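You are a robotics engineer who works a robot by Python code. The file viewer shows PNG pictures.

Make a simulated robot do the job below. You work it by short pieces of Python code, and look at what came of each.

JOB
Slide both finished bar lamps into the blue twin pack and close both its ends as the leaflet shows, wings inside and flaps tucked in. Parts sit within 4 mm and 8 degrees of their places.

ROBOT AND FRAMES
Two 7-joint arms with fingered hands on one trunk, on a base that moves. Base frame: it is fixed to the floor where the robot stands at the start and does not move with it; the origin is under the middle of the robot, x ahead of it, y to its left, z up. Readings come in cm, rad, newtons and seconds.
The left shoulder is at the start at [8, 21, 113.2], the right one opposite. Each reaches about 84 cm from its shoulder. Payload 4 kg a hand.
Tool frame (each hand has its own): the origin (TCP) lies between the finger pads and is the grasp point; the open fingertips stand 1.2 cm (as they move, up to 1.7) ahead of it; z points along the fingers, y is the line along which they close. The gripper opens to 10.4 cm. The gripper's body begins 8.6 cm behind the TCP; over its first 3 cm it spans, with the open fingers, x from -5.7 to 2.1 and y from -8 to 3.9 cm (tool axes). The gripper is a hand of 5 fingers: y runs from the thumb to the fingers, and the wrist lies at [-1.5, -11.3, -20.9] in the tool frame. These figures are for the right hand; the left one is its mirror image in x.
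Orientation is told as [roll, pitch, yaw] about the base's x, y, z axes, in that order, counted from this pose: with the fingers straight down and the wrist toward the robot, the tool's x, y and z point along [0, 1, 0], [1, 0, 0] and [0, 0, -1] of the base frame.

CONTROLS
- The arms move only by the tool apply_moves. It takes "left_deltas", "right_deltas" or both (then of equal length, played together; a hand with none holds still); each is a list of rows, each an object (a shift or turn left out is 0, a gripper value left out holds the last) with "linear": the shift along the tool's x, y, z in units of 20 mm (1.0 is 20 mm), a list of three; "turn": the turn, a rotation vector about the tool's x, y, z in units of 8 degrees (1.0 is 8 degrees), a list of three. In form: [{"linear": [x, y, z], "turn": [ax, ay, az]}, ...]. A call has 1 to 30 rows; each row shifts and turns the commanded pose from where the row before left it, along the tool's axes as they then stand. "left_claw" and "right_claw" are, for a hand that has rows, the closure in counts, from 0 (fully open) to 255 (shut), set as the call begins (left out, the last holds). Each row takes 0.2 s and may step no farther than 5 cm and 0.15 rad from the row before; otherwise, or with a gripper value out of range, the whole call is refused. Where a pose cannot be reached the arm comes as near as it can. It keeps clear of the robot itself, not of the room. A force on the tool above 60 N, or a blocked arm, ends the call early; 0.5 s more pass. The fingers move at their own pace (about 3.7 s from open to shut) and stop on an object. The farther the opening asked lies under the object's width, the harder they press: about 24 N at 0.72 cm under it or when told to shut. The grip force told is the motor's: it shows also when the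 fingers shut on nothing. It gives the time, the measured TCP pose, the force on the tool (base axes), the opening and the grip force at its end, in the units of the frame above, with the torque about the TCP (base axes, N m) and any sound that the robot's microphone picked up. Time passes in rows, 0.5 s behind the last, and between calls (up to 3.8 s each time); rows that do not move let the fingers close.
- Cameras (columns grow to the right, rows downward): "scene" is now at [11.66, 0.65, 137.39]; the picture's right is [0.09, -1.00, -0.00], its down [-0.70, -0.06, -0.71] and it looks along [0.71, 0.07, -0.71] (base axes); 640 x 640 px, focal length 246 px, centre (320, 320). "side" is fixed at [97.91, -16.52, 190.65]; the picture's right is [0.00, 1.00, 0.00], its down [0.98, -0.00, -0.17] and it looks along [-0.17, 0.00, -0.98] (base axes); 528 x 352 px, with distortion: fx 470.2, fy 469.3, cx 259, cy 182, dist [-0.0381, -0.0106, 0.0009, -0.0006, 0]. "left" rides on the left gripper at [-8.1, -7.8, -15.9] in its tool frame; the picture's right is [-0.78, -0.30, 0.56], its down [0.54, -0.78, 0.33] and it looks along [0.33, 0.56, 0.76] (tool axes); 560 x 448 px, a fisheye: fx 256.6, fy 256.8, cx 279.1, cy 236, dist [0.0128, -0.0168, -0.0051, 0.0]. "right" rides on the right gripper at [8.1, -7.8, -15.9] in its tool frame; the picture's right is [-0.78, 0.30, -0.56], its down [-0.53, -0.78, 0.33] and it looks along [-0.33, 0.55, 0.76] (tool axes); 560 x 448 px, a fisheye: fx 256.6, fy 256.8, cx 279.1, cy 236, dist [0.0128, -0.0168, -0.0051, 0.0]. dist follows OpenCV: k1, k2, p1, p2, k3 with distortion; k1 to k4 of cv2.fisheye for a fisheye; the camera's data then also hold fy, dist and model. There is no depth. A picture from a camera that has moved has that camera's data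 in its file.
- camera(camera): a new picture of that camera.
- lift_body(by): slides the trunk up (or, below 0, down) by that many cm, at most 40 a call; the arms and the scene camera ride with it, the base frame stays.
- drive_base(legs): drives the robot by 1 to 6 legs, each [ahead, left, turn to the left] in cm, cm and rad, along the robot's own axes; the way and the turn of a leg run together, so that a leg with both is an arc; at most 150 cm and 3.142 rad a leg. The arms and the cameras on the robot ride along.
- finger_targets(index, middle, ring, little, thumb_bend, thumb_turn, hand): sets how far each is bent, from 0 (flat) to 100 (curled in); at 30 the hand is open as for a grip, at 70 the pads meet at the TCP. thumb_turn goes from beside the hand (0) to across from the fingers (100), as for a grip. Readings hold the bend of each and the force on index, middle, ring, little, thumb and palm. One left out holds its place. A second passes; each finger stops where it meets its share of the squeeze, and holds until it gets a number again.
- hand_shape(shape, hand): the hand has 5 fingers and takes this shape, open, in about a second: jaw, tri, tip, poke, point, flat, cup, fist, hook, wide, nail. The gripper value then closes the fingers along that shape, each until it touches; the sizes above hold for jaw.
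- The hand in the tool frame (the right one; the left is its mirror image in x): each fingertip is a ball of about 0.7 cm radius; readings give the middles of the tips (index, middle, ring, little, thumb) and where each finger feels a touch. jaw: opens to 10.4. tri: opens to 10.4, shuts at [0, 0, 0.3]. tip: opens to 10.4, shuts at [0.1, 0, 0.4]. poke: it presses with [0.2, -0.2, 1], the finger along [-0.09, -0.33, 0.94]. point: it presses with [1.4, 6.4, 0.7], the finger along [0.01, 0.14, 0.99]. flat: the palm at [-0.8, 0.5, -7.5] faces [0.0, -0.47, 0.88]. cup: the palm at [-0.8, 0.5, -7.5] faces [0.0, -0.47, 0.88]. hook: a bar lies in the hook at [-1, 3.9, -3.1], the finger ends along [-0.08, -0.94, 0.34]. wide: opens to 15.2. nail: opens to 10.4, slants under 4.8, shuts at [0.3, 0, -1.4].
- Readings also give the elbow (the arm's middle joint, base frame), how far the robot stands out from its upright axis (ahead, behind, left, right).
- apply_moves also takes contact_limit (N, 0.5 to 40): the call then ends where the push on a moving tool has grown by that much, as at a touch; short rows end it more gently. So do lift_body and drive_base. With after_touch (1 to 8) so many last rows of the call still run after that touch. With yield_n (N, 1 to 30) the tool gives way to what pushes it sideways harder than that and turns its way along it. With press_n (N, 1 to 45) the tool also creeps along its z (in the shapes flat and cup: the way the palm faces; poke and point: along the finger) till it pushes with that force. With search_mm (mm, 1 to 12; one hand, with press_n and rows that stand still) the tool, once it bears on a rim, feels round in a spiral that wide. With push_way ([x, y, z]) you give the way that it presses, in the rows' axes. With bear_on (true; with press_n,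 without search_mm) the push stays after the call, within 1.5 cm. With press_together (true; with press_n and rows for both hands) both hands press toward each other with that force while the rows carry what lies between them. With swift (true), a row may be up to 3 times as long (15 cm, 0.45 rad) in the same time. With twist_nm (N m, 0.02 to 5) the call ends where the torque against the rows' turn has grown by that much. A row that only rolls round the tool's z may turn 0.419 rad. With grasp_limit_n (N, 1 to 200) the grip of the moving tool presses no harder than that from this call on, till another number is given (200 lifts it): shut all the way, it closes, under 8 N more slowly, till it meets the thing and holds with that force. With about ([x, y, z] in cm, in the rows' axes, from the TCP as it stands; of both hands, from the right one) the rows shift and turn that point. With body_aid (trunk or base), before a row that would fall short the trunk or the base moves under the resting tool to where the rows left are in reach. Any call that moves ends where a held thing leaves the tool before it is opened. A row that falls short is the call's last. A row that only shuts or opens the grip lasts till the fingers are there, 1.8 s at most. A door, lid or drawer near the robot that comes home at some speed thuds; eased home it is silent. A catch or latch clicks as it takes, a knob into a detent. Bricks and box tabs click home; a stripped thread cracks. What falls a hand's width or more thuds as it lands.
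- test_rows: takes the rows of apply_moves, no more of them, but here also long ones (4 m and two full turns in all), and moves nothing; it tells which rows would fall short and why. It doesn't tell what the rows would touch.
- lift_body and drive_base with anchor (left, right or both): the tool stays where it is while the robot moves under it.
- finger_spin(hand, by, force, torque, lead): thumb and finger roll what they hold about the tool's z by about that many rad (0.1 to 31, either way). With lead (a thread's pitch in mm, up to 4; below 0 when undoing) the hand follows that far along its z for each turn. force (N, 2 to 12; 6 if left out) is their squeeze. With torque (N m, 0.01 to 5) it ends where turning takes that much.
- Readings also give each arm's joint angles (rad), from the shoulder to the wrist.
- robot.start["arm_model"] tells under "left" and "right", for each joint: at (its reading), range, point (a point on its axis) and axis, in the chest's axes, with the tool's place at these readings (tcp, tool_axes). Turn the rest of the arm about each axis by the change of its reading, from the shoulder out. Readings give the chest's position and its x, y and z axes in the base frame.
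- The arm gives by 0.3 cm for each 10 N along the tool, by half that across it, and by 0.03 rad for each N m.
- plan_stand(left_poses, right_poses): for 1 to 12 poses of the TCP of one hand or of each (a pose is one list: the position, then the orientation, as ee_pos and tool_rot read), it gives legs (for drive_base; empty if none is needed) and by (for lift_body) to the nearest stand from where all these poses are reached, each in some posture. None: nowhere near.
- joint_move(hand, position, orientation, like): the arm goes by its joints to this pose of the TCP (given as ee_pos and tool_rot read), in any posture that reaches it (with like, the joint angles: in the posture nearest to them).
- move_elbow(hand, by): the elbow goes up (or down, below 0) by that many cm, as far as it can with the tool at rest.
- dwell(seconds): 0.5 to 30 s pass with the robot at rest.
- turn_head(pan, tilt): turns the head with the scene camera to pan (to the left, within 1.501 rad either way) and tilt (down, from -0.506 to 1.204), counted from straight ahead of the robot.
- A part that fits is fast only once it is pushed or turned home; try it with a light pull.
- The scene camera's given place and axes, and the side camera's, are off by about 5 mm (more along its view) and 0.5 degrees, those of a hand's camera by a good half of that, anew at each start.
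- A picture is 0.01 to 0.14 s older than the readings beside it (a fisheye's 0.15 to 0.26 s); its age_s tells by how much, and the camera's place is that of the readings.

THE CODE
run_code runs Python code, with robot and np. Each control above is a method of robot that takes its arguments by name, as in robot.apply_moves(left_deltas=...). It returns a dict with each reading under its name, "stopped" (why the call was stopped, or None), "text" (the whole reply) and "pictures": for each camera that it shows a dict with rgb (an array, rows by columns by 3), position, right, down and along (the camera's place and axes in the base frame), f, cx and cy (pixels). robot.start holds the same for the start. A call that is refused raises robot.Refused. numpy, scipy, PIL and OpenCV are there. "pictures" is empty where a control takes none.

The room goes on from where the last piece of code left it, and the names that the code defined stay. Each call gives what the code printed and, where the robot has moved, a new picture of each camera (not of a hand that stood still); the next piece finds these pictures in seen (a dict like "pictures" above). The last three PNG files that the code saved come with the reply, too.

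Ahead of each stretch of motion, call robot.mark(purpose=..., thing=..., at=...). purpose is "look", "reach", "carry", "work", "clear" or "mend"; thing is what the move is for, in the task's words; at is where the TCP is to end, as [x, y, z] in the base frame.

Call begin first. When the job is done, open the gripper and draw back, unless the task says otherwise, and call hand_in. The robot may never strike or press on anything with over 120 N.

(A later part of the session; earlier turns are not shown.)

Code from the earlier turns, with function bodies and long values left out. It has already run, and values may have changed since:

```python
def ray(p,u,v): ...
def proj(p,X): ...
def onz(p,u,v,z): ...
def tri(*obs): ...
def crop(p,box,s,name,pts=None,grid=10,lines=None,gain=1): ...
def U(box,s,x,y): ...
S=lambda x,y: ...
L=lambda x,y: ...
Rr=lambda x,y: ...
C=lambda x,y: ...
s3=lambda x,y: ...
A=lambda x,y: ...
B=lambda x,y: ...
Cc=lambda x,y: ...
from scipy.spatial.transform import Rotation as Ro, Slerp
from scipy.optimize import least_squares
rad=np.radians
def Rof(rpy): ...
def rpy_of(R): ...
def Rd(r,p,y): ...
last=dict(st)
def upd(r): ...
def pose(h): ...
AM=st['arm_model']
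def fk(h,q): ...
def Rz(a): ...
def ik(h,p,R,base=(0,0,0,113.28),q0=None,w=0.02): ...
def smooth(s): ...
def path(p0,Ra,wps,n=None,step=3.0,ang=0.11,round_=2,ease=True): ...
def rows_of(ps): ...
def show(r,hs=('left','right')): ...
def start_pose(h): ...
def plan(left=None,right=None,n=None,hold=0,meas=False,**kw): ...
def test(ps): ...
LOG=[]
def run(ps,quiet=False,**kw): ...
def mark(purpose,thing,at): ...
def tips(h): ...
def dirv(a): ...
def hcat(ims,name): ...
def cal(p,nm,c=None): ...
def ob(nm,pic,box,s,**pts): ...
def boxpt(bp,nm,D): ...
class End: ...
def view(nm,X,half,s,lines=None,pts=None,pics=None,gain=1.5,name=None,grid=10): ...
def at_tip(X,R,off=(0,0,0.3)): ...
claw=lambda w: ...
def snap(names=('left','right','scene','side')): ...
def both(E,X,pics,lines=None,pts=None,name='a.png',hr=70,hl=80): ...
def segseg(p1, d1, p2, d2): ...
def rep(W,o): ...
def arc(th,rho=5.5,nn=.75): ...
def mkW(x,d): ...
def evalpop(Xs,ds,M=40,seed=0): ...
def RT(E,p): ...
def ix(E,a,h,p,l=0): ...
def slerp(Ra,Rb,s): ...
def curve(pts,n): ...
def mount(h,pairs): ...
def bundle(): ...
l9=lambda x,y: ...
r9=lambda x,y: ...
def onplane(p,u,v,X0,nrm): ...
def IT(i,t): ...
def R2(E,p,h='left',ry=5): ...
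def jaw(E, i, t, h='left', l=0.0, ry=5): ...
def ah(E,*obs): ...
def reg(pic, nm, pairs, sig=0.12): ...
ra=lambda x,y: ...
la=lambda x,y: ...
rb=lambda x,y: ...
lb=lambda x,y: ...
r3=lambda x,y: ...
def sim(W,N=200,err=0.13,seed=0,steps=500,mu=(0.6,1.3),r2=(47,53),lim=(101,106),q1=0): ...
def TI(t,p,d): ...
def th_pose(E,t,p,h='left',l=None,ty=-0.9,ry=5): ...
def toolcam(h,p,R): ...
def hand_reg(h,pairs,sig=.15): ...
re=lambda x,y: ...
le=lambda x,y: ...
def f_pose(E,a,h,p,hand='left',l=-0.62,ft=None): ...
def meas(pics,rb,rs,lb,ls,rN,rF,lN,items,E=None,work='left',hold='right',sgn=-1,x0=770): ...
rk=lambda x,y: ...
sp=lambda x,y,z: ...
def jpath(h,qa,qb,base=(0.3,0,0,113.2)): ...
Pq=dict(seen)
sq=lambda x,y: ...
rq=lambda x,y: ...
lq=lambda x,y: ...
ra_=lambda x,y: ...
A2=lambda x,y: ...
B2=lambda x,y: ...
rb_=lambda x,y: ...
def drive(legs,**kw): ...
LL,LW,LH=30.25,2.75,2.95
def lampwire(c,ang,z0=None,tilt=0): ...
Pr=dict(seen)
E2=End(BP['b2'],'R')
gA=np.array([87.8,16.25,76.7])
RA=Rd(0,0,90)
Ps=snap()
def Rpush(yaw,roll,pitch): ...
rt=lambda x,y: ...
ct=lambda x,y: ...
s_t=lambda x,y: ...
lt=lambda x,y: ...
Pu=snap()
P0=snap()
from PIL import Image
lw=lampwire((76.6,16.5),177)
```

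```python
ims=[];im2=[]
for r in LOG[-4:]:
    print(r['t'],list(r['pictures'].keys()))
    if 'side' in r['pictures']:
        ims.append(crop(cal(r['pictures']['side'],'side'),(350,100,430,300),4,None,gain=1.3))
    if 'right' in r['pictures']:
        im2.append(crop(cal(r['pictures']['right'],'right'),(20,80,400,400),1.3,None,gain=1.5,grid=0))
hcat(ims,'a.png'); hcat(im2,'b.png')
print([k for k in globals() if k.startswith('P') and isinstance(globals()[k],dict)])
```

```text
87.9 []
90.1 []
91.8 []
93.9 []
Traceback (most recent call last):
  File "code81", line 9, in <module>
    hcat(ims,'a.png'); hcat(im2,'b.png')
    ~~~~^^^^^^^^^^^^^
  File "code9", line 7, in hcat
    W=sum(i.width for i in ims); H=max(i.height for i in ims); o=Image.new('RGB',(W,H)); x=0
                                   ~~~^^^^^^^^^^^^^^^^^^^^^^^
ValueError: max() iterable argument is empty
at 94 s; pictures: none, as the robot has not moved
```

```python
ks=[k for k,v in list(globals().items()) if isinstance(v,dict) and ('side' in v or 'right' in v) and isinstance(v.get('side',v.get('right')),dict) and 'rgb' in v.get('side',v.get('right'))]
print(ks)
for k in ks:
    v=globals()[k]
    print(k,list(v.keys()),np.round(v['right']['position'],1) if 'right' in v else None)
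```

```text
['seen', 'P', 'P0', 'P1', 'PP', 'P2', 'P3', 'P4', 'P5', 'P6', 'P7', 'P8', 'P9', 'MT', 'Pa', 'Pb', 'Pc', 'Pd', 'Pe', 'Pf', 'Pg', 'Ph', 'Pi', 'Pj', 'Pk', 'Pl', 'Pm', 'Pn', 'Po', 'Pp', 'Pq', 'Pr', 'Ps', 'Pt', 'Pu']
seen ['scene', 'right', 'left', 'side'] [79.8  8.2 92.6]
P ['scene', 'right', 'left', 'side'] [ 30.2 -34.5 117.1]
P0 ['left', 'right', 'scene', 'side'] [79.8  8.2 92.6]
P1 ['scene', 'right', 'left', 'side'] [56.5 13.6 99.9]
PP ['scene', 'right', 'left', 'side'] [56.5 13.6 99.9]
P2 ['scene', 'right', 'left', 'side'] [56.2 13.7 93.7]
P3 ['scene', 'right', 'left', 'side'] [51.3  6.2 93.6]
P4 ['left', 'right', 'scene', 'side'] [51.3  6.2 93.6]
P5 ['left', 'right'] [51.3  6.2 93.6]
P6 ['left', 'right'] [51.3  6.2 93.6]
P7 ['left', 'right', 'side'] [51.3  6.2 93.6]
P8 ['left', 'right'] [51.3  6.2 93.5]
P9 ['left', 'right'] [51.3  6.2 93.6]
MT ['left', 'right'] [  8.1  -7.8 -15.9]
Pa ['left', 'right'] [51.4  6.2 93.6]
Pb ['left', 'right'] [51.3  6.3 93.6]
Pc ['left', 'right'] [51.4  6.2 93.5]
Pd ['left', 'right'] [51.4  6.3 93.6]
Pe ['left', 'right'] [51.3  6.2 93.5]
Pf ['left', 'right'] [51.3  6.2 93.5]
Pg ['left', 'right'] [51.3  6.2 93.5]
Ph ['left', 'right'] [51.3  6.2 93.5]
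Pi ['left', 'right'] [51.4  6.2 93.5]
Pj ['left', 'right'] [51.4  6.2 93.5]
Pk ['left', 'right'] [51.5  5.9 93.6]
Pl ['left', 'right'] [51.4  6.2 93.5]
Pm ['left', 'right'] [51.4  6.2 93.7]
Pn ['left', 'right'] [51.4  6.1 93.8]
Po ['left', 'right'] [51.8  5.9 93.7]
Pp ['left', 'right'] [51.8  5.8 93.7]
Pq ['scene', 'right', 'left', 'side'] [58.4 11.3 96.7]
Pr ['scene', 'right', 'left', 'side'] [ 79.6   8.3 100.6]
Ps ['left', 'right', 'scene', 'side'] [78.8  8.4 99.9]
Pt ['left', 'right', 'scene', 'side'] [78.8  8.4 99.9]
Pu ['left', 'right', 'scene', 'side'] [79.8  8.2 92.6]
at 94 s; pictures: none, as the robot has not moved
```

```python
ims=[crop(cal(v['side'],'side'),(340,100,440,300),4,None,gain=1.3) for v in (Pq,Pr,Ps,Pu)]
hcat(ims,'a.png')
hcat([crop(cal(v['right'],'right'),(0,40,460,448),1.5,None,gain=1.5,grid=0) for v in (Pr,Ps)],'b.png')
```

```text
at 94 s; pictures: a.png, b.png
```

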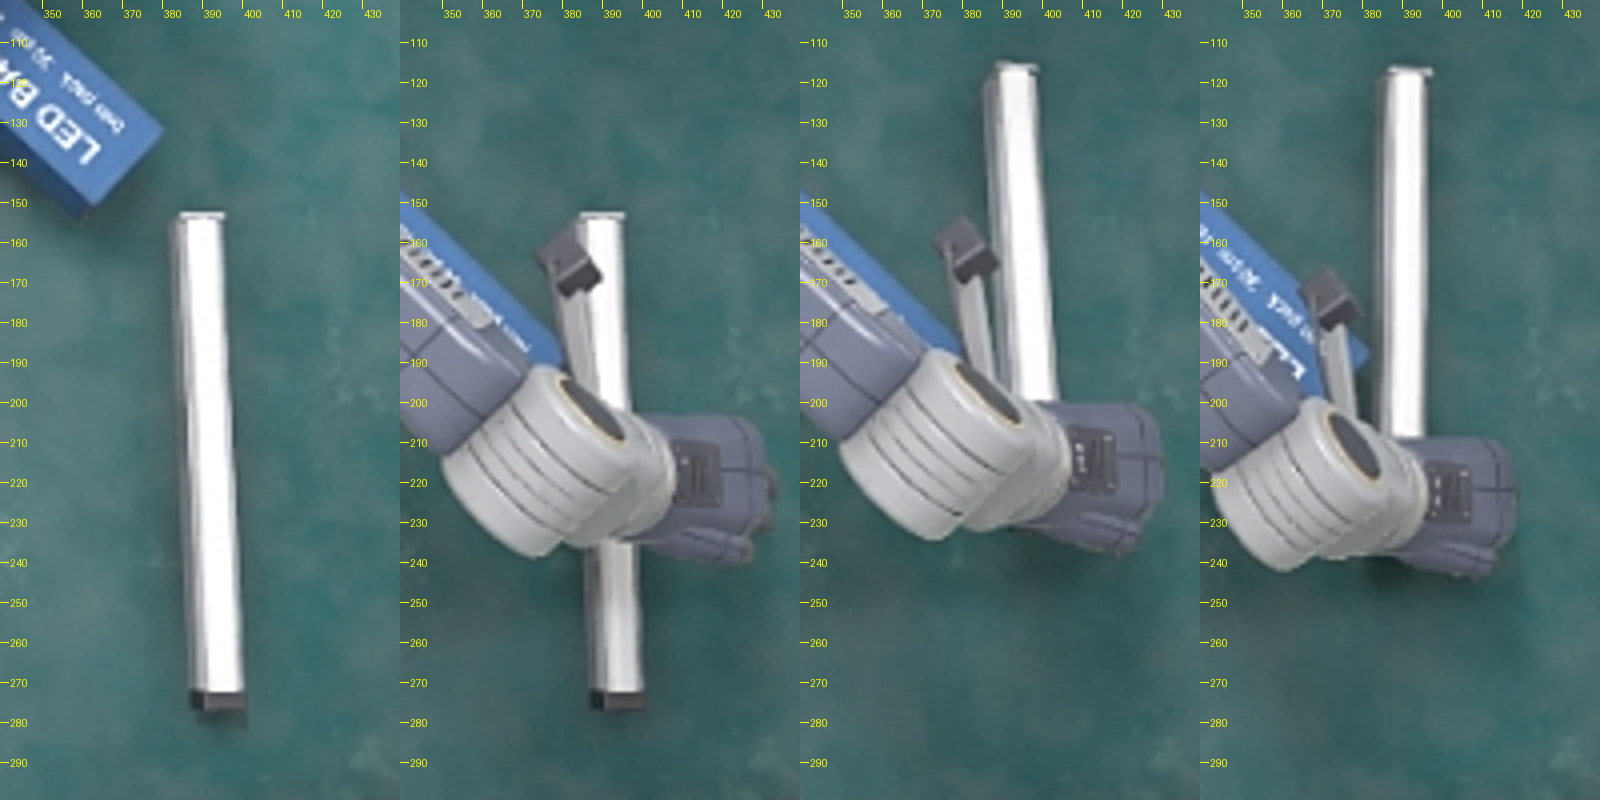

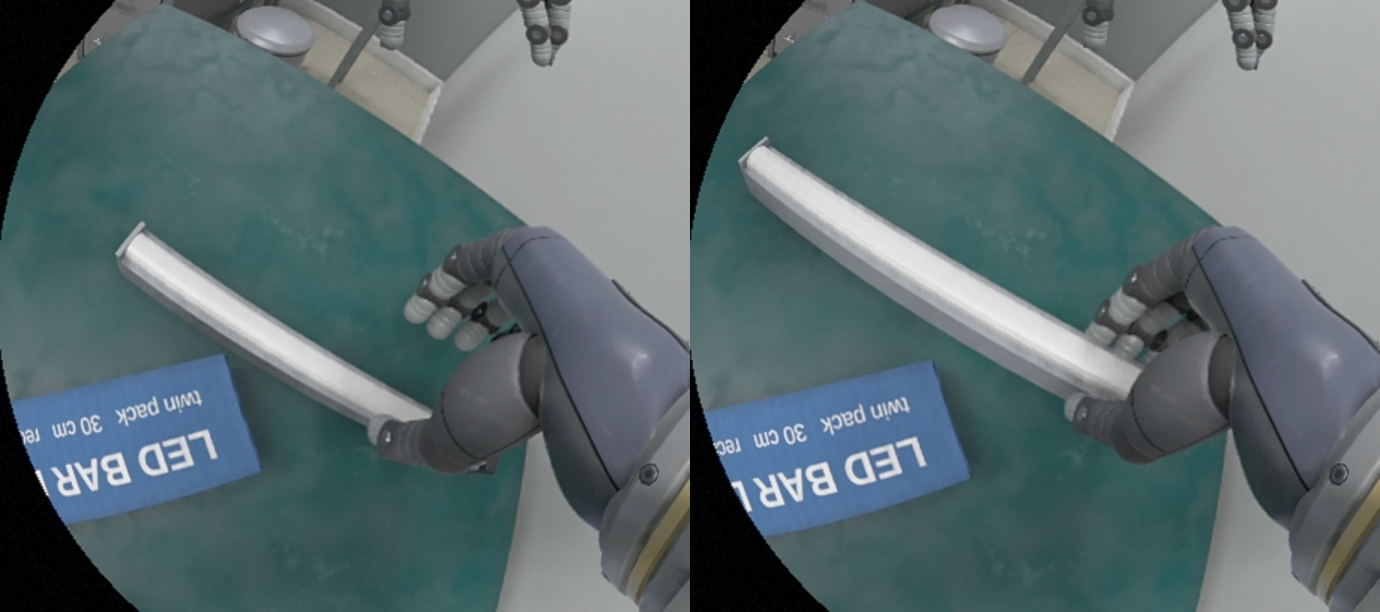

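```python
p,R=pose('right')
tg=np.array([87.0,20.0,76.75])
ps=plan(right=[(tg,Rd(0,0,90))],n=5)
r=test(ps)
if 'short' not in r['text'] or 'no row' in r['text'].lower():
    mark('mend','first bar lamp',tg)
    run(ps)
```

```text
n 5 every row is in reach
right fingertips at the last pose, as now bent (base frame): [[86.5, 21.4, 76.2], [88.1, 21.4, 76.2], [89.8, 21.3, 76.6], [91.5, 21.1, 77.8], [87.1, 17.7, 76.3]]
right err [ 0.23  0.08 -0.03] [-0.17  0.51  0.47]
t 95.3 stopped: None
right pos [87.23, 20.08, 76.72] rot [ 0.5  0.2 90.5] F [0.3, -0.7, -0.5] T [-0.04, 0.12, 0.16] w 1.64 gf 18.3 ff [8.7, 3.8, 3.3, 3.7, 20.0, 0.1] q [-0.19, 1.138, -1.073, 0.599, 1.477, -1.087, -1.03] elb [66.96, -11.92, 99.88]
  | right_touch: [[0.67, 0.85, 0.28], [-1.1, 0.78, 0.35], [-2.71, 0.79, 0.09], [-4.08, 0.97, -1.13], [-0.12, -1.92, 0.32]]
  | right joints allow a turn about the tool's z of: [2.443, -0.349]
  | robot x, y, heading: [32.53, 5.43, 0.002]
  | chest position: [32.66, 5.56, 113.1]
at 95 s; pictures: scene, right, side
```

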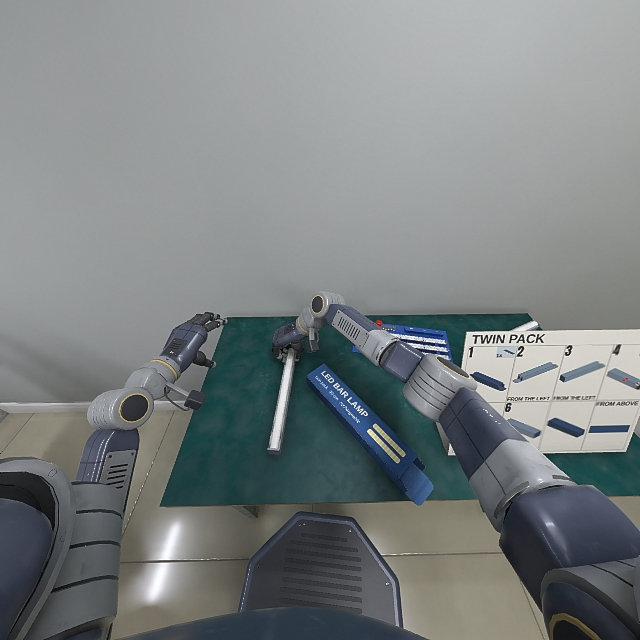

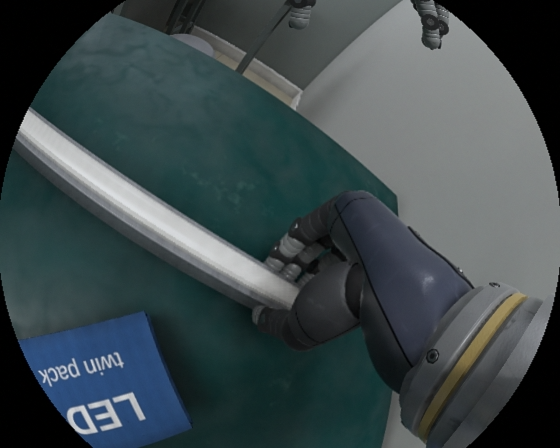

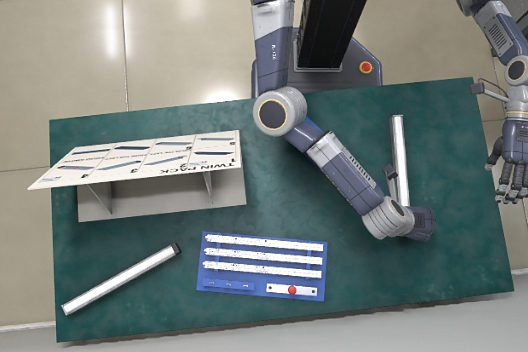

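```python
P1=dict(seen)
lw=lampwire((76.0,19.15),182.2)
hcat([view('side',(76,19,77),(40,80),5,lines=lw+E2.wire(),pics=P1),view('scene',(76,19,77),(50,80),5,lines=lw+E2.wire(),pics=P1)],'a.png')
view('right',(80,19,77),(200,150),3,lines=lw+E2.wire(),pics=P1,name='b.png')
```

```text
side box (360, 93, 440, 253) s 5
scene box (234, 311, 334, 471) s 5
right box (-15, 93, 385, 393) s 3
at 95 s; pictures: a.png, b.png
```

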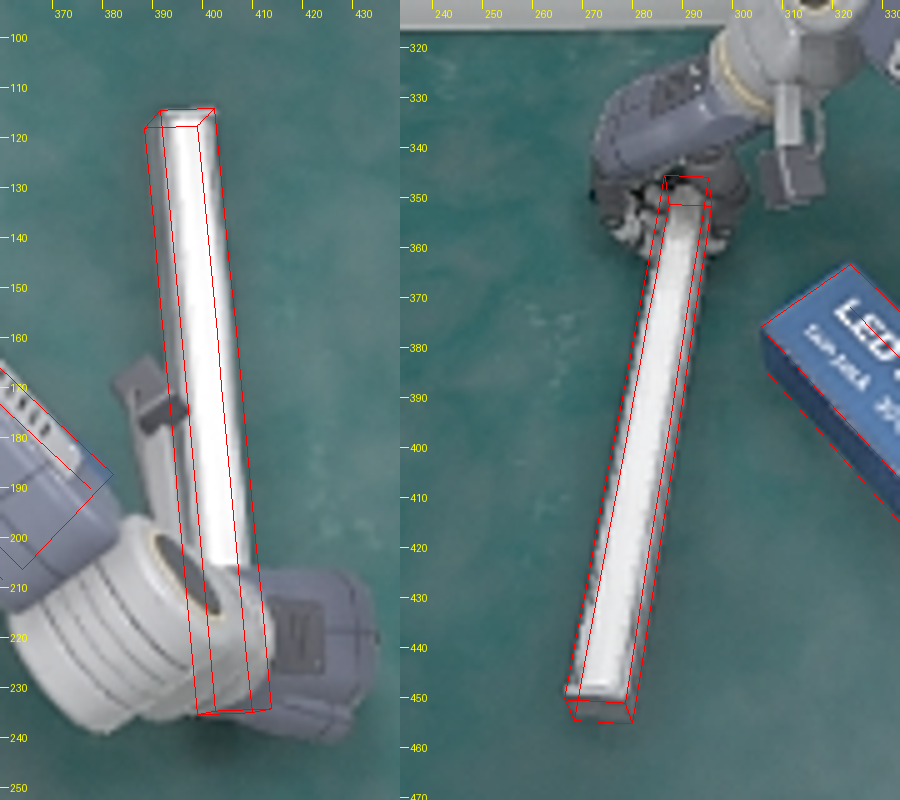

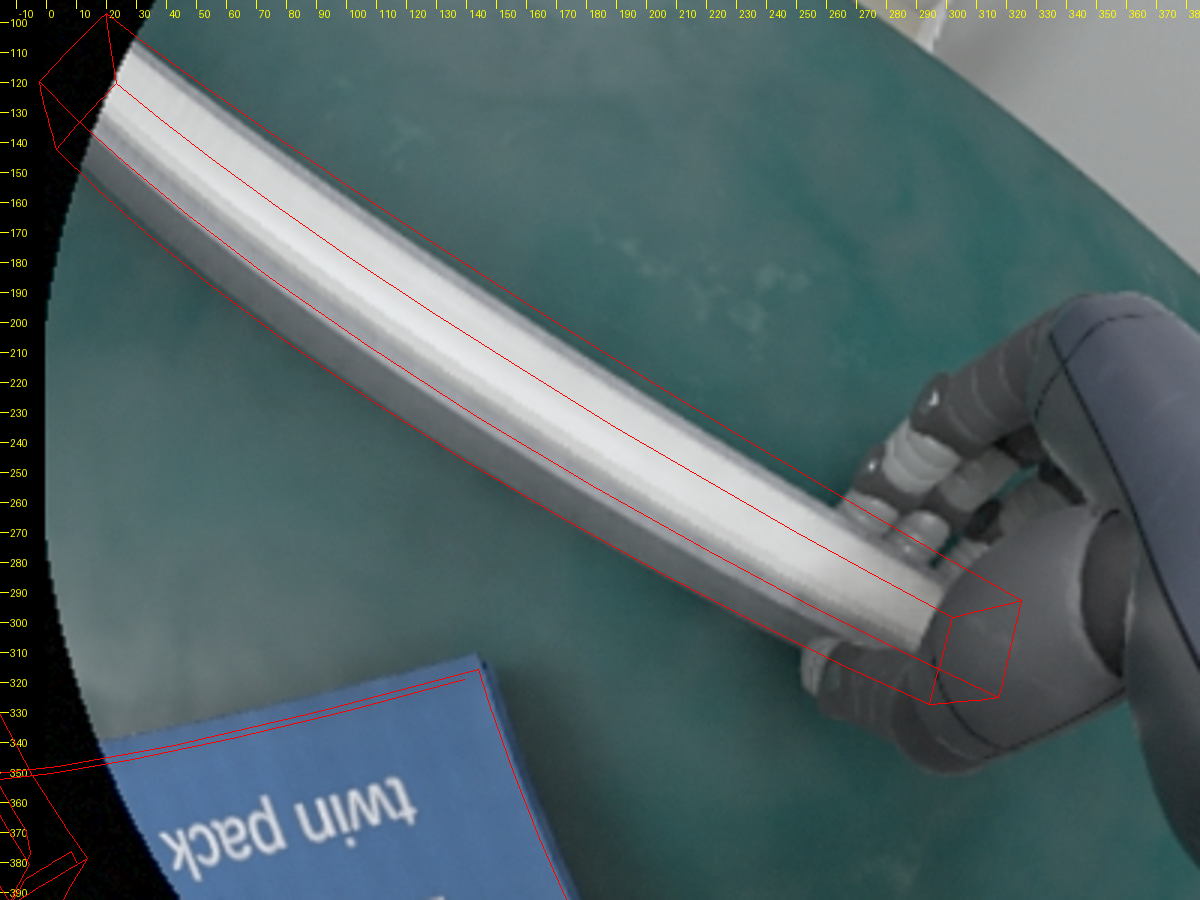

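```python
gA=np.array([77.85,19.3,76.7]); RA=Rd(0,0,93)
ps=plan(right=[(gA,RA)],n=6)
ps['right']=[ps['right'][0]]*3+ps['right']
r=test(ps)
mark('mend','first bar lamp',gA)
run(ps,right_claw=claw(4.4))
S1=snap(('side','right'))
ps={'right':[start_pose('right')]*7}
run(ps,right_claw=255,grasp_limit_n=15)
S2=snap(('side','right'))
print(last['right_fingertips'])
lw=lampwire((76.05,19.15),182.2)
hcat([view('side',(76,19,77),(40,90),4,lines=lw,pics=S) for S in (S1,S2)],'a.png')
```

```text
n 9 every row is in reach
right fingertips at the last pose, as now bent (base frame): [[77.3, 20.5, 76.3], [79.0, 20.7, 76.2], [80.6, 20.7, 76.5], [82.1, 20.8, 77.8], [78.3, 16.9, 76.3]]
right err [ 0.07 -0.05 -0.08] [-0.3   0.21 -0.18]
t 98.4 stopped: None
right pos [77.92, 19.25, 76.62] rot [ 0.2  0.3 92.8] F [-0.2, -0.3, 0.6] T [0.02, 0.02, -0.02] w 4.45 gf 0.2 ff [0.0, 0.0, 0.0, 0.0, 0.1, 0.1] q [0.026, 0.979, -1.225, 1.134, 1.306, -1.084, -0.723] elb [64.82, -18.0, 95.91]
  | right joints allow a turn about the tool's z of: [2.967, -1.047]
  | robot x, y, heading: [32.53, 5.43, 0.002]
  | chest position: [32.62, 5.56, 113.14]
right err [ 0.1  -0.02 -0.08] [-0.19  0.33  0.05]
t 101.6 stopped: None
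right pos [77.95, 19.28, 76.62] rot [ 0.3  0.2 93. ] F [-1.3, -2.5, 2.5] T [0.03, -0.02, 0.08] w 2.01 gf 15.0 ff [6.6, 4.3, 2.3, 0.3, 15.3, 0.0] q [0.021, 0.981, -1.222, 1.127, 1.311, -1.086, -0.73] elb [65.0, -17.78, 96.13]
  | right_touch: [[0.69, 1.11, 0.37], [-1.06, 1.14, 0.4], [-2.66, 1.06, -0.02], -, [-0.03, -1.51, 0.31]]
  | right joints allow a turn about the tool's z of: [2.967, -1.047]
  | robot x, y, heading: [32.53, 5.43, 0.002]
  | chest position: [32.47, 5.55, 113.1]
[[0.62, 1.59, 0.46], [-1.13, 1.63, 0.36], [-2.68, 1.61, -0.04], [-4.32, 1.45, -1.15], [-0.02, -1.99, 0.29]]
side box (360, 83, 440, 263) s 4
side box (360, 83, 440, 263) s 4
at 102 s; pictures: scene, right, side, a.png
```

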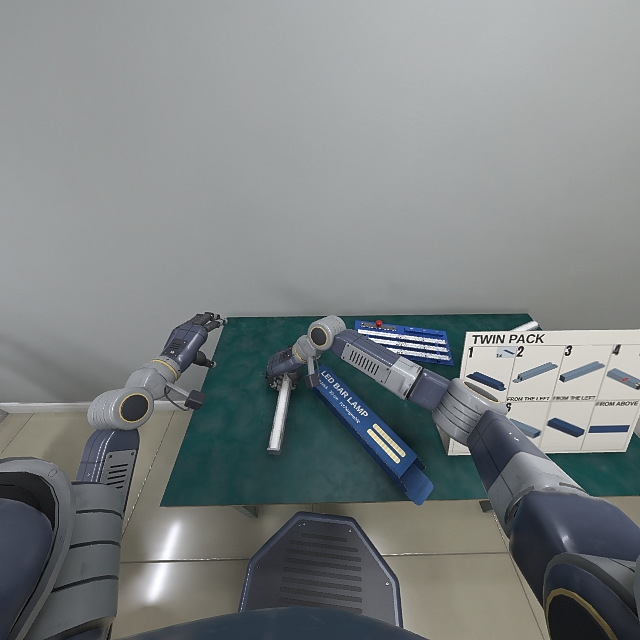

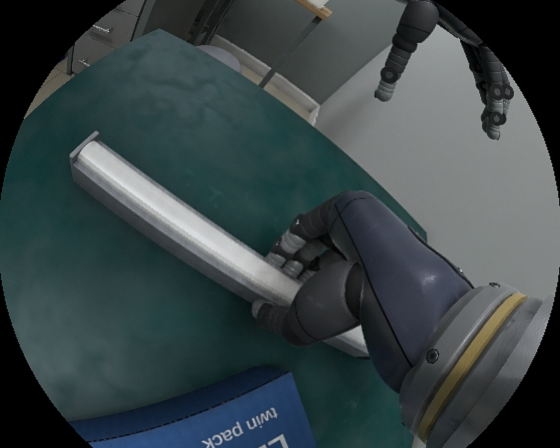

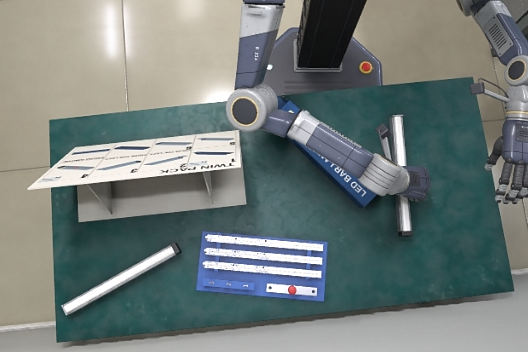

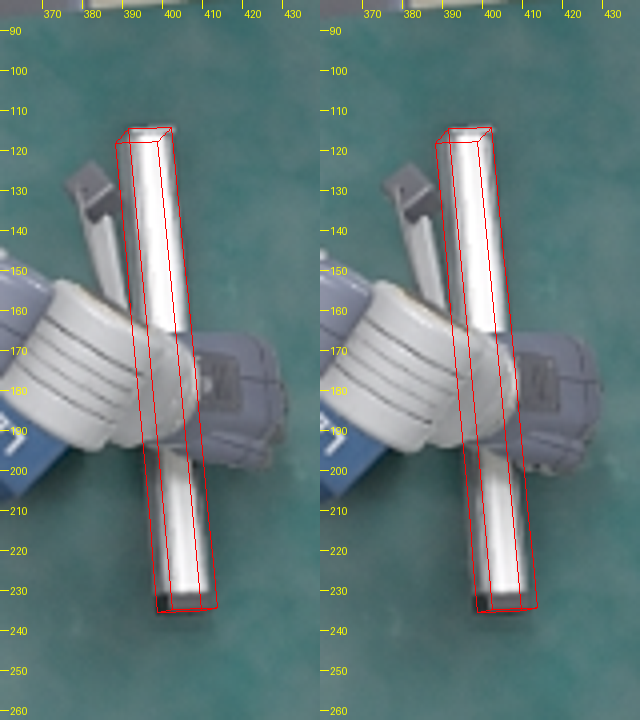

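```python
HS=np.array([[0,-2.5,0,1.0],[0.3,-4,-3,1.3],[0.3,-4,-7,2.0],[-1.1,2.5,0,1.0],[0.6,2.5,0,1.0],[-2.8,2.5,0,1.0],[0.6,4.3,-3.5,1.2],[-4.3,4.3,-3.5,1.2],[0,3.5,-8,2.2],[-3.6,3.5,-8,2.2],[-1.7,-0.5,-11,4.0],[-1.5,-5.5,-15.5,4.2],[-1.5,-11.3,-20.9,5.2],[8.3,-8.3,-16.7,2.6],[4.5,-7,-16,1.6]])
def hand_sph(h,p,R):
    S=HS.copy()
    if h=='left': S[:,0]*=-1
    return np.c_[S[:,:3]@R.T+p,S[:,3]]
def seg_sph(a,b,r,n=8): return np.c_[np.linspace(a,b,n),np.full(n,r)]
def arm_sph(pts): return np.r_[seg_sph(pts[1],pts[3],5.0),seg_sph(pts[3],pts[5],4.5),[np.r_[pts[3],6.0]]]
def lamp_sph(p,R,dn,sg=1): return seg_sph(p+R[:,0]*sg*(dn-1),p+R[:,0]*sg*(dn-LL+1),2.0,12)
def dmin(A,B): return (np.linalg.norm(A[:,None,:3]-B[None,:,:3],axis=2)-A[:,None,3]-B[None,:,3]).min()
_c=[np.array(x) for x in ((64.4,-21.4,75),(68.7,-62.8,75),(83.8,-61.4,101.4),(79.5,-19.8,101.4))]
STAND=np.array([np.r_[(1-t)*((1-s)*_c[0]+s*_c[1])+t*((1-s)*_c[3]+s*_c[2]),0.3] for s in np.linspace(0,1,30) for t in np.linspace(0,1,20)])
YA=E2.yaw-90; RI=Rd(0,0,YA)
for base in [(8,4,0,113.1),(10,2,0,113.1),(12,6,-0.1,113.1),(14,10,-0.25,113.1),(18,14,-0.4,113.1)]:
    print(base); q=[0,0.5,-1.2,2,0,0,0]
    for nm,p,R in [('pre',E2(21,-1.4,2.2),RI),('in',E2(5.5,-1.4,2),RI),('behind',E2(21,-4,2.2),Rpush(YA,10,-10)),('home',E2(0,-4,2),Rpush(YA,32,-10))]:
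        q,e,pts=ik('right',p,R,base,q); print('  R',nm,q.round(2),round(e,2),'elb',pts[3].round(0),'stand',round(dmin(hand_sph('right',p,R),STAND),1),'LH',round(dmin(hand_sph('right',p,R),hand_sph('left',E2(-20.5,0,2.6),RI)),1))
    q,e,pts=ik('left',E2(-20.5,0,2.6),RI,base); print('  L',q.round(2),round(e,2),pts[3].round(0))
print(np.array(AM['right']['range']).T, np.array(AM['left']['range']).T)
```

```text
(8, 4, 0, 113.1)
  R pre [ 0.7  -0.12 -0.52  2.11 -0.4  -1.45  0.51] 0.0 elb [ 11. -14.  84.] stand 14.9 LH 19.7
  R in [ 0.25  0.33 -0.61  1.71 -0.4  -1.68  1.04] 0.0 elb [ 24. -20.  84.] stand 5.1 LH 4.3
  R behind [ 0.44 -0.26 -0.15  2.12 -0.31 -1.07  0.59] 0.0 elb [  7. -13.  85.] stand 14.0 LH 22.5
  R home [ 0.14  0.08 -0.36  1.73 -0.5  -1.    1.36] 0.0 elb [ 17. -18.  83.] stand 2.8 LH 8.0
  L [-0.43  0.99  0.55  0.71 -0.01 -1.14 -0.79] 0.0 [38. 14. 95.]
(10, 2, 0, 113.1)
  R pre [ 0.69 -0.23 -0.55  2.18 -0.47 -1.43  0.54] 0.0 elb [ 11. -14.  84.] stand 14.9 LH 19.7
  R in [ 0.22  0.28 -0.65  1.76 -0.43 -1.73  1.08] 0.0 elb [ 25. -22.  84.] stand 5.1 LH 4.3
  R behind [ 0.34 -0.36 -0.13  2.18 -0.38 -1.06  0.68] 0.0 elb [  6. -15.  86.] stand 14.0 LH 22.5
  R home [ 0.08  0.02 -0.37  1.78 -0.57 -1.03  1.42] 0.0 elb [ 17. -20.  83.] stand 2.8 LH 8.0
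  L [-0.45  0.9   0.58  0.88  0.01 -1.23 -0.82] 0.0 [38. 12. 93.]
(12, 6, -0.1, 113.1)
  R pre [ 0.69 -0.2  -0.51  2.16 -0.37 -1.4   0.41] 0.0 elb [ 12. -11.  84.] stand 14.9 LH 19.7
  R in [ 0.23  0.26 -0.65  1.79 -0.41 -1.68  0.99] 0.0 elb [ 23. -19.  84.] stand 5.1 LH 4.3
  R behind [ 0.4  -0.31 -0.12  2.15 -0.23 -1.03  0.49] 0.0 elb [  8. -11.  85.] stand 14.0 LH 22.5
  R home [ 0.13  0.   -0.39  1.8  -0.48 -0.97  1.3 ] 0.0 elb [ 16. -16.  83.] stand 2.8 LH 8.0
  L [-0.51  0.8   0.63  1.08 -0.02 -1.27 -0.75] 0.0 [38. 13. 91.]
(14, 10, -0.25, 113.1)
  R pre [ 0.66 -0.1  -0.52  2.1  -0.28 -1.4   0.34] 0.0 elb [13. -9. 83.] stand 14.9 LH 19.7
  R in [ 0.2   0.29 -0.67  1.76 -0.36 -1.62  0.92] 0.0 elb [ 23. -17.  84.] stand 5.1 LH 4.3
  R behind [ 0.44 -0.21 -0.18  2.09 -0.12 -1.05  0.34] 0.0 elb [10. -7. 84.] stand 14.0 LH 22.5
  R home [ 0.13  0.04 -0.43  1.77 -0.37 -0.92  1.18] 0.0 elb [ 16. -13.  83.] stand 2.8 LH 8.0
  L [-0.54  0.7   0.71  1.28 -0.04 -1.32 -0.69] 0.0 [39. 14. 89.]
(18, 14, -0.4, 113.1)
  R pre [ 0.66 -0.05 -0.52  2.06 -0.17 -1.39  0.21] 0.0 elb [15. -6. 83.] stand 14.9 LH 19.7
  R in [ 0.21  0.26 -0.69  1.79 -0.32 -1.57  0.82] 0.0 elb [ 22. -13.  84.] stand 5.1 LH 4.3
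  R behind [ 0.5  -0.15 -0.22  2.04  0.03 -1.06  0.15] 0.0 elb [13. -4. 84.] stand 14.0 LH 22.5
  R home [ 0.19  0.02 -0.5   1.78 -0.23 -0.88  1.  ] 0.0 elb [16. -9. 83.] stand 2.8 LH 8.0
  L [-0.64  0.56  0.81  1.52 -0.06 -1.36 -0.59] 0.0 [40. 17. 87.]
[[-1.87 -1.15 -2.57  0.03 -2.86 -2.01 -3.  ]
 [ 1.87  2.16  2.57  2.57  2.86  2.01  3.  ]] [[-1.87 -1.15 -2.57  0.03 -2.86 -2.01 -3.  ]
 [ 1.87  2.16  2.57  2.57  2.86  2.01  3.  ]]
at 102 s; pictures: none, as the robot has not moved
```

```python
p,R=start_pose('right')
tg=np.array([77.0,14.0,86.5])
ps=plan(right=[(p+[0,0,6.5],R),(tg,Rd(0,0,75))],step=2.2)
r=test(ps)
mark('carry','first bar lamp',tg)
run(ps)
print(last['right_fingertips'])
```

```text
n 7 every row is in reach
right fingertips at the last pose, as now bent (base frame): [[77.0, 15.7, 86.0], [78.6, 15.3, 86.0], [80.2, 14.9, 86.4], [81.7, 14.3, 87.6], [76.6, 12.1, 86.1]]
right err [ 0.06 -0.03 -0.21] [-0.04  0.07 -0.17]
t 103.4 stopped: None
right pos [77.06, 13.97, 86.29] rot [ 0.1  0.1 74.8] F [0.1, 0.7, -0.6] T [0.02, -0.01, 0.01] w 2.04 gf 15.3 ff [7.5, 4.6, 2.7, 0.1, 14.9, 0.0] q [0.258, 1.059, -1.232, 1.562, 1.14, -1.223, -0.178] elb [65.04, -23.87, 97.93]
  | right_touch: [[0.57, 1.32, 0.39], [-1.01, 1.05, 0.4], [-2.74, 0.96, 0.04], -, [0.04, -1.56, 0.32]]
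  | right joints allow a turn about the tool's z of: [3.316, -2.443]
  | robot x, y, heading: [32.53, 5.43, 0.002]
  | chest position: [32.72, 5.69, 113.06]
[[0.65, 1.68, 0.43], [-1.13, 1.63, 0.36], [-2.61, 1.52, 0.03], [-4.09, 1.44, -1.27], [0.02, -1.95, 0.3]]
at 103 s; pictures: scene, right, side
```

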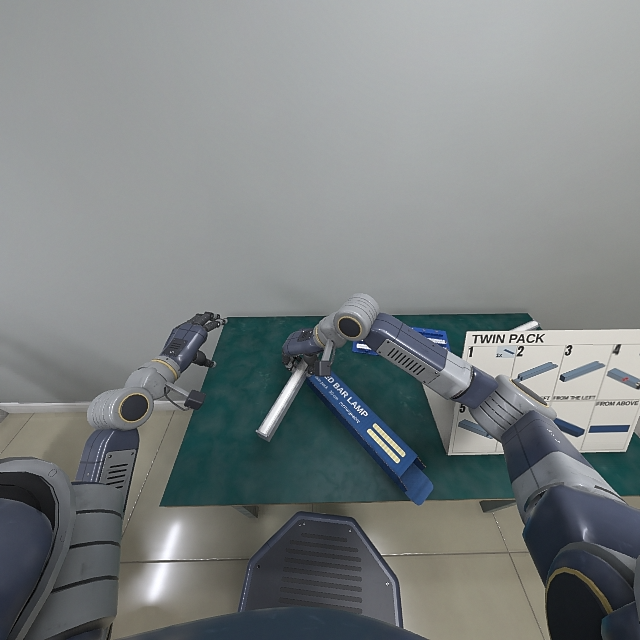

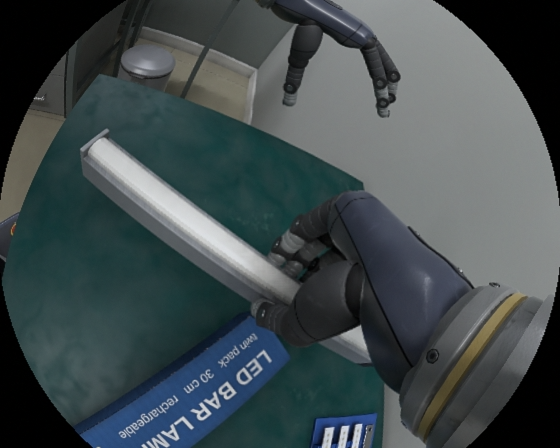

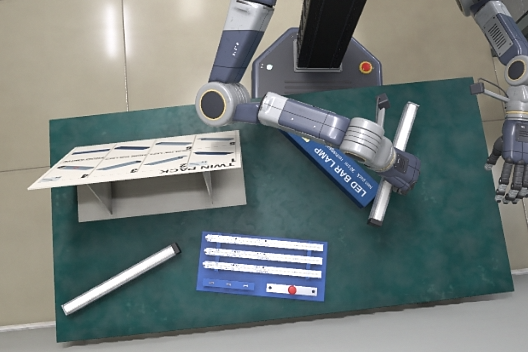

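```python
P2=dict(seen)
def lamp_in_tool(p,R,x,sg=1):
    # x=[dn,y,zbottom,yaw,tilt,roll]; returns origin (bottom centre under TCP) and axes u (to nose), w, up
    u=R[:,0]*sg; up=-R[:,2]; w=np.cross(up,u)
    M=np.stack([u,w,up],1)@Ro.from_euler('ZYX',rad([x[3],x[4],x[5]])).as_matrix()
    return p+w*x[1]+up*x[2],M
def lamp_edges(o,M,dn,hc=2.05):
    Ls=[]; f=lambda a,b,c:o+M@np.array([a,b,c])
    for a in (dn,dn-LL):
        c=[f(a,LW/2,0),f(a,LW/2,LH),f(a,-LW/2,LH),f(a,-LW/2,0)]; Ls+=[(c[i],c[(i+1)%4]) for i in range(4)]
    for b in (1,-1): Ls.append((f(dn,b*LW/2,0),f(dn-LL,b*LW/2,0)))
    return Ls
# before the lift (S2) and now, drawn in the tool frame
I3=np.eye(3); Rt=Rd(0,0,0)
ims=[]
for S,x in ((S2,[17.0,0.2,-1.68,-0.8,0,0]),(P2,[17.0,0.2,-1.68,-1.5,3,0])):
    q=toolcam('right',np.zeros(3),Rt); q['rgb']=S['right']['rgb']
    o,M=lamp_in_tool(np.zeros(3),Rt,x)
    ims.append(crop(q,(50,110,150,210),8,None,lines=lamp_edges(o,M,x[0]),gain=1.5))
hcat(ims,'a.png')
p,R=pose('right'); o,M=lamp_in_tool(p,R,x); lw=lamp_edges(o,M,x[0])
hcat([view('side',p,(50,80),5,lines=lw,pics=P2),view('scene',p+[-6,0,0],(50,70),6,lines=lw,pics=P2)],'b.png')
```

```text
side box (341, 90, 441, 250) s 5
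scene box (247, 322, 347, 462) s 6
at 103 s; pictures: a.png, b.png
```

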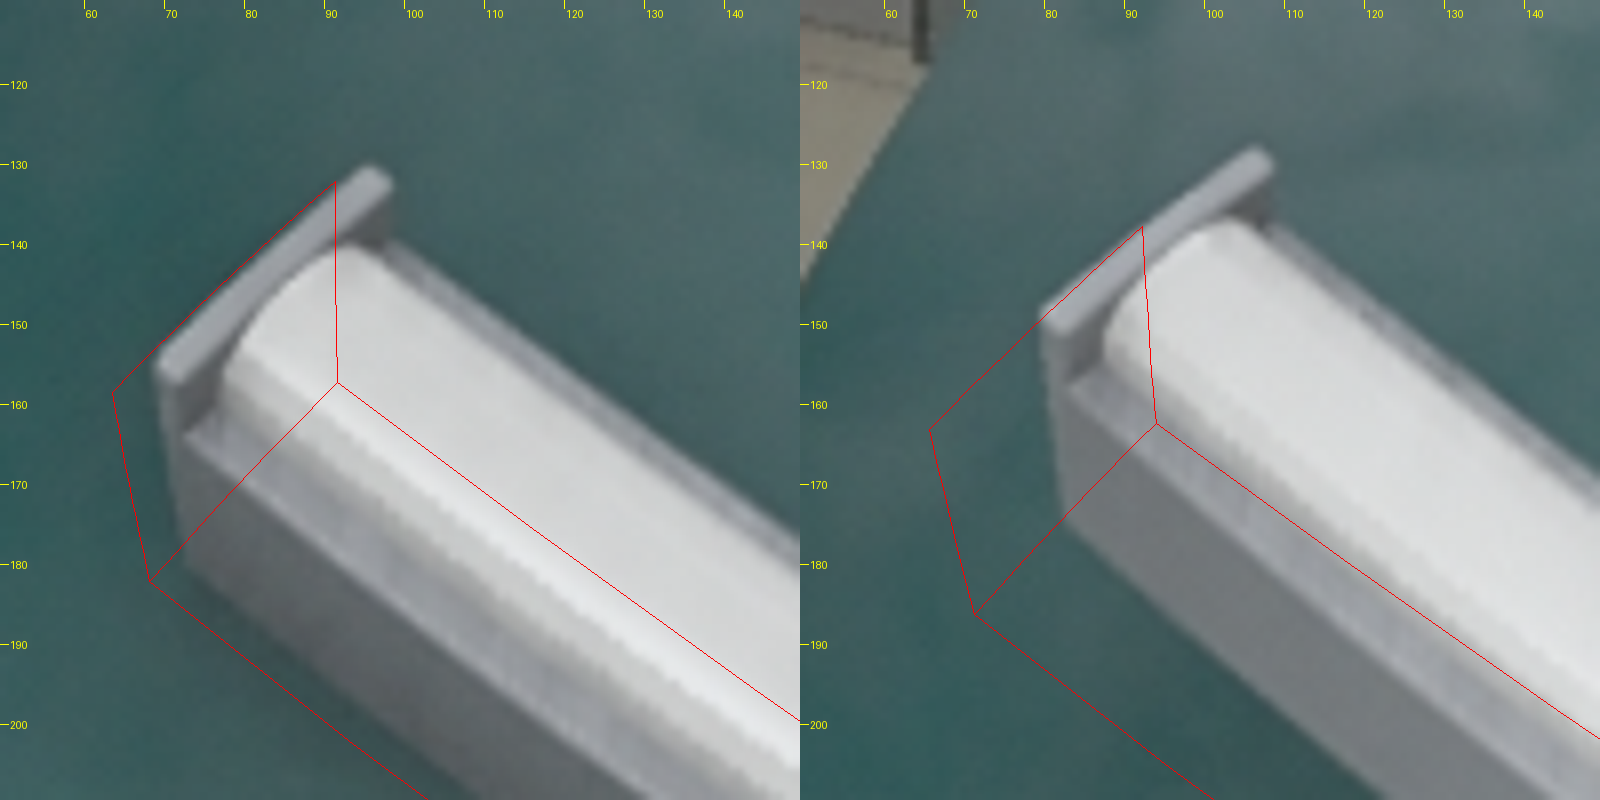

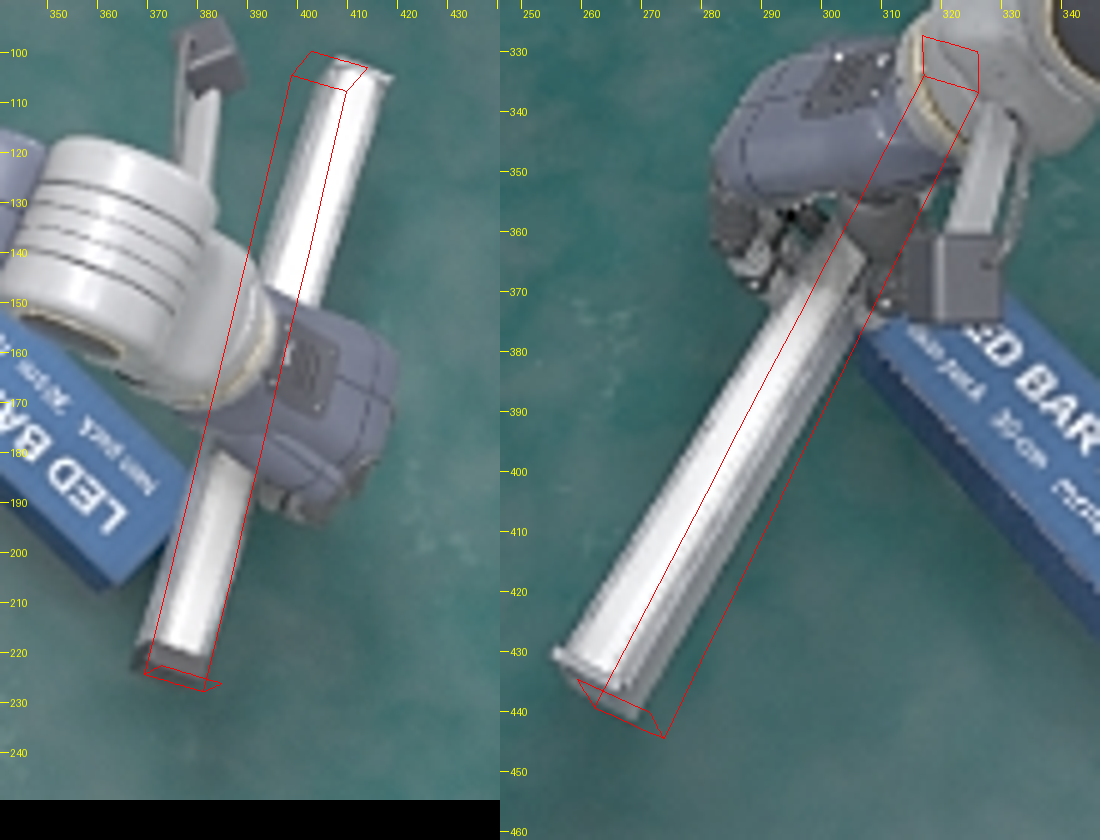

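```python
def fit_lamp(obs,p,R,x0,sig,sg=1):
    # obs: (camera, (end 0 nose/1 tail, side, top), (u,v))
    def f(x):
        o,M=lamp_in_tool(p,R,x,sg)
        return np.r_[np.concatenate([(proj(c,o+M@[x[0]-LL*k[0],k[1]*LW/2,k[2]*LH])[0]-uv)/.6 for c,k,uv in obs]),(x-np.array(x0))/np.array(sig)]
    s=least_squares(f,np.array(x0,float)); return s.x,s.fun
p,R=pose('right'); cr=toolcam('right',p,R)
x,f=fit_lamp([(cr,(0,1,1),(68.5,154.8)),(cr,(0,-1,1),(96.1,129.8)),(cr,(0,1,0),(72.5,180.3))],p,R,[17,0.2,-1.7,-1,0,0],[.3,.05,.05,3,.2,.5]); print(x.round(2),f.round(1))
xa,f=fit_lamp([(cr,(0,1,1),(79.1,148.9)),(cr,(0,-1,1),(106.8,127.4)),(cr,(0,1,0),(82.5,174.8)),(cal(P2['side'],'side'),(0,1,1),(407.9,100.7)),(cal(P2['side'],'side'),(0,-1,1),(419.5,104.7)),(cal(P2['scene'],'scene'),(0,-1,1),(255.2,430.7))],p,R,[x[0],0.15,-1.7,-1,0,0],[.1,.05,.05,9,9,4]); print(xa.round(2),f.round(1))
# look ahead: drive and swing
b0=np.array([32.53,5.43,0.002]); b1=np.array([12.0,7.0,-0.15])
def ride(p,R,b0,b1):
    D=Rz(b1[2]-b0[2]); return D@(p-[b0[0],b0[1],0])+[b1[0],b1[1],0],D@R
def leg(b0,b1):
    th=b1[2]-b0[2]; d=Rz(-b0[2])[:2,:2]@(np.array(b1[:2])-b0[:2])
    if abs(th)<1e-4: return [d[0],d[1],th]
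    V=np.array([[np.sin(th),-(1-np.cos(th))],[1-np.cos(th),np.sin(th)]])/th
    return list(np.linalg.solve(V,d))+[th]
print(leg(b0,b1))
pr,Rr=ride(*pose('right'),b0,b1); pl,Rl=ride(*pose('left'),b0,b1); print(pr,pl)
RIa=Rd(0,0,YA-xa[3])
wr=[(np.array([52,-10,86.]),Rd(0,0,10)),(E2(22,-1.4,4.5),RIa)]
wl=[(pl+[6,-3,0],slerp(Rl,RI,.25)),(E2(-21,0,10),RI)]
n=24; A=path(pr,Rr,wr,n=n); B=path(pl,Rl,wl,n=n); q=None; ql=None
for (p,R),(p2,R_) in list(zip(A,B))[::2]:
    q,e,pts=ik('right',p,R,(*b1,113.1),q); ql,e2,pts2=ik('left',p2,R_,(*b1,113.1),ql)
    SR=np.r_[hand_sph('right',p,R),lamp_sph(p,R,17)]; SL=np.r_[hand_sph('left',p2,R_),arm_sph(pts2)]
    print(p.round(0),q.round(2),round(e,2),round(e2,2),'LR',round(dmin(SR,SL),1),'stand',round(dmin(SR,STAND),1))
```

```text
[16.88  0.19 -1.69 -2.01  0.    0.16] [-0.4  1.   0.7  0.6 -0.5 -1.5 -0.4 -0.2  0.2 -0.3  0.   0.3]
[16.86  0.14 -1.69 -5.46  2.16  0.6 ] [-0.3  0.9  0.3  0.5 -1.1 -1.5  0.4  1.1 -0.4  1.2 -0.9 -0.3 -0.2 -0.1  0.3 -0.5  0.2  0.2]
[np.float64(-20.6097230660662), np.float64(0.04791557654038371), np.float64(-0.152)]
[57.31  8.7  86.29] [63.85 29.28 91.01]
[57.  9. 86.] [ 0.26  1.05 -1.24  1.56  1.14 -1.22 -0.17] 0.0 0.0 LR 12.0 stand 22.3
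[57.  7. 86.] [ 0.34  1.02 -1.26  1.66  1.06 -1.24 -0.06] 0.0 0.0 LR 13.0 stand 19.2
[56.  4. 86.] [ 0.43  0.98 -1.28  1.76  0.96 -1.28  0.07] 0.0 0.0 LR 14.3 stand 15.7
[55.  1. 86.] [ 0.53  0.93 -1.3   1.87  0.85 -1.33  0.21] 0.0 0.0 LR 15.6 stand 12.3
[54. -2. 86.] [ 0.64  0.87 -1.33  1.97  0.74 -1.39  0.33] 0.0 0.0 LR 15.8 stand 9.9
[53. -5. 86.] [ 0.75  0.82 -1.36  2.06  0.64 -1.46  0.45] 0.0 0.42 LR 15.6 stand 9.4
[52. -9. 86.] [ 0.87  0.77 -1.4   2.13  0.53 -1.53  0.54] 0.0 2.88 LR 15.7 stand 11.2
[ 51. -13.  85.] [ 1.02  0.7  -1.48  2.19  0.42 -1.57  0.62] 0.0 5.35 LR 16.7 stand 13.5
[ 50. -16.  84.] [ 1.21  0.65 -1.6   2.22  0.31 -1.57  0.68] 0.0 7.75 LR 18.4 stand 14.0
[ 48. -20.  82.] [ 1.39  0.63 -1.72  2.23  0.23 -1.56  0.75] 0.0 9.99 LR 20.3 stand 14.1
[ 47. -23.  81.] [ 1.53  0.63 -1.81  2.23  0.17 -1.55  0.83] 0.0 12.0 LR 21.1 stand 13.8
[ 46. -25.  80.] [ 1.64  0.63 -1.87  2.22  0.12 -1.54  0.9 ] 0.0 13.72 LR 21.9 stand 11.6
[ 46. -28.  79.] [ 1.72  0.63 -1.91  2.2   0.09 -1.53  0.95] 0.0 15.11 LR 22.6 stand 9.3
at 103 s; pictures: none, as the robot has not moved
```

```python
mark('carry','first bar lamp',pr)
drive([leg(b0,b1)])
pr,Rr=pose('right'); pl,Rl=pose('left')
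wr=[(np.array([52,-10,86.]),Rd(0,0,10)),(E2(22.5,-1.4,4.5),RIa)]
wl=[(pl+[5,-5,-1],slerp(Rl,RI,.3)),(E2(-21,0,8),RI)]
ps=plan(left=wl,right=wr,n=22); test(ps)
```

```text
t 105.6 stopped: None
left pos [63.64, 29.48, 90.85] rot [  0.  -40.3 -16.9] F [-0.5, 0.5, 0.7] T [-0.01, 0.01, 0.02] w 9.4 gf 0.1 ff [0.1, 0.0, 0.1, 0.0, 0.1, 0.1] q [-1.019, -0.468, 1.388, 2.105, 0.956, -0.674, -0.431] elb [15.36, 38.59, 86.41]
right pos [57.52, 8.84, 86.35] rot [ 0.1  0.1 66.4] F [-0.6, 0.0, -2.5] T [0.01, -0.04, -0.02] w 2.05 gf 14.8 ff [6.4, 4.3, 2.9, 0.4, 14.1, 0.1] q [0.257, 1.059, -1.232, 1.559, 1.143, -1.223, -0.182] elb [39.76, -26.87, 97.89]
  | right_touch: [[0.56, 1.17, 0.36], [-1.0, 1.15, 0.35], [-2.74, 1.0, 0.01], [-4.25, 1.05, -0.95], [-0.04, -1.47, 0.29]]
  | robot x, y, heading: [11.97, 7.37, -0.15]
  | chest position: [12.13, 7.03, 113.12]
n 22 every row is in reach
left fingertips at the last pose, as now bent (base frame): [[78.3, -0.3, 82.6], [79.4, 0.9, 82.6], [80.7, 1.9, 83.0], [81.7, 3.1, 84.8], [70.8, 7.9, 82.7]]
right fingertips at the last pose, as now bent (base frame): [[46.8, -28.6, 79.2], [45.6, -29.9, 79.1], [44.6, -31.1, 79.4], [43.4, -32.2, 80.6], [43.5, -26.8, 79.1]]
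at 106 s; pictures: scene, right, left, side
```

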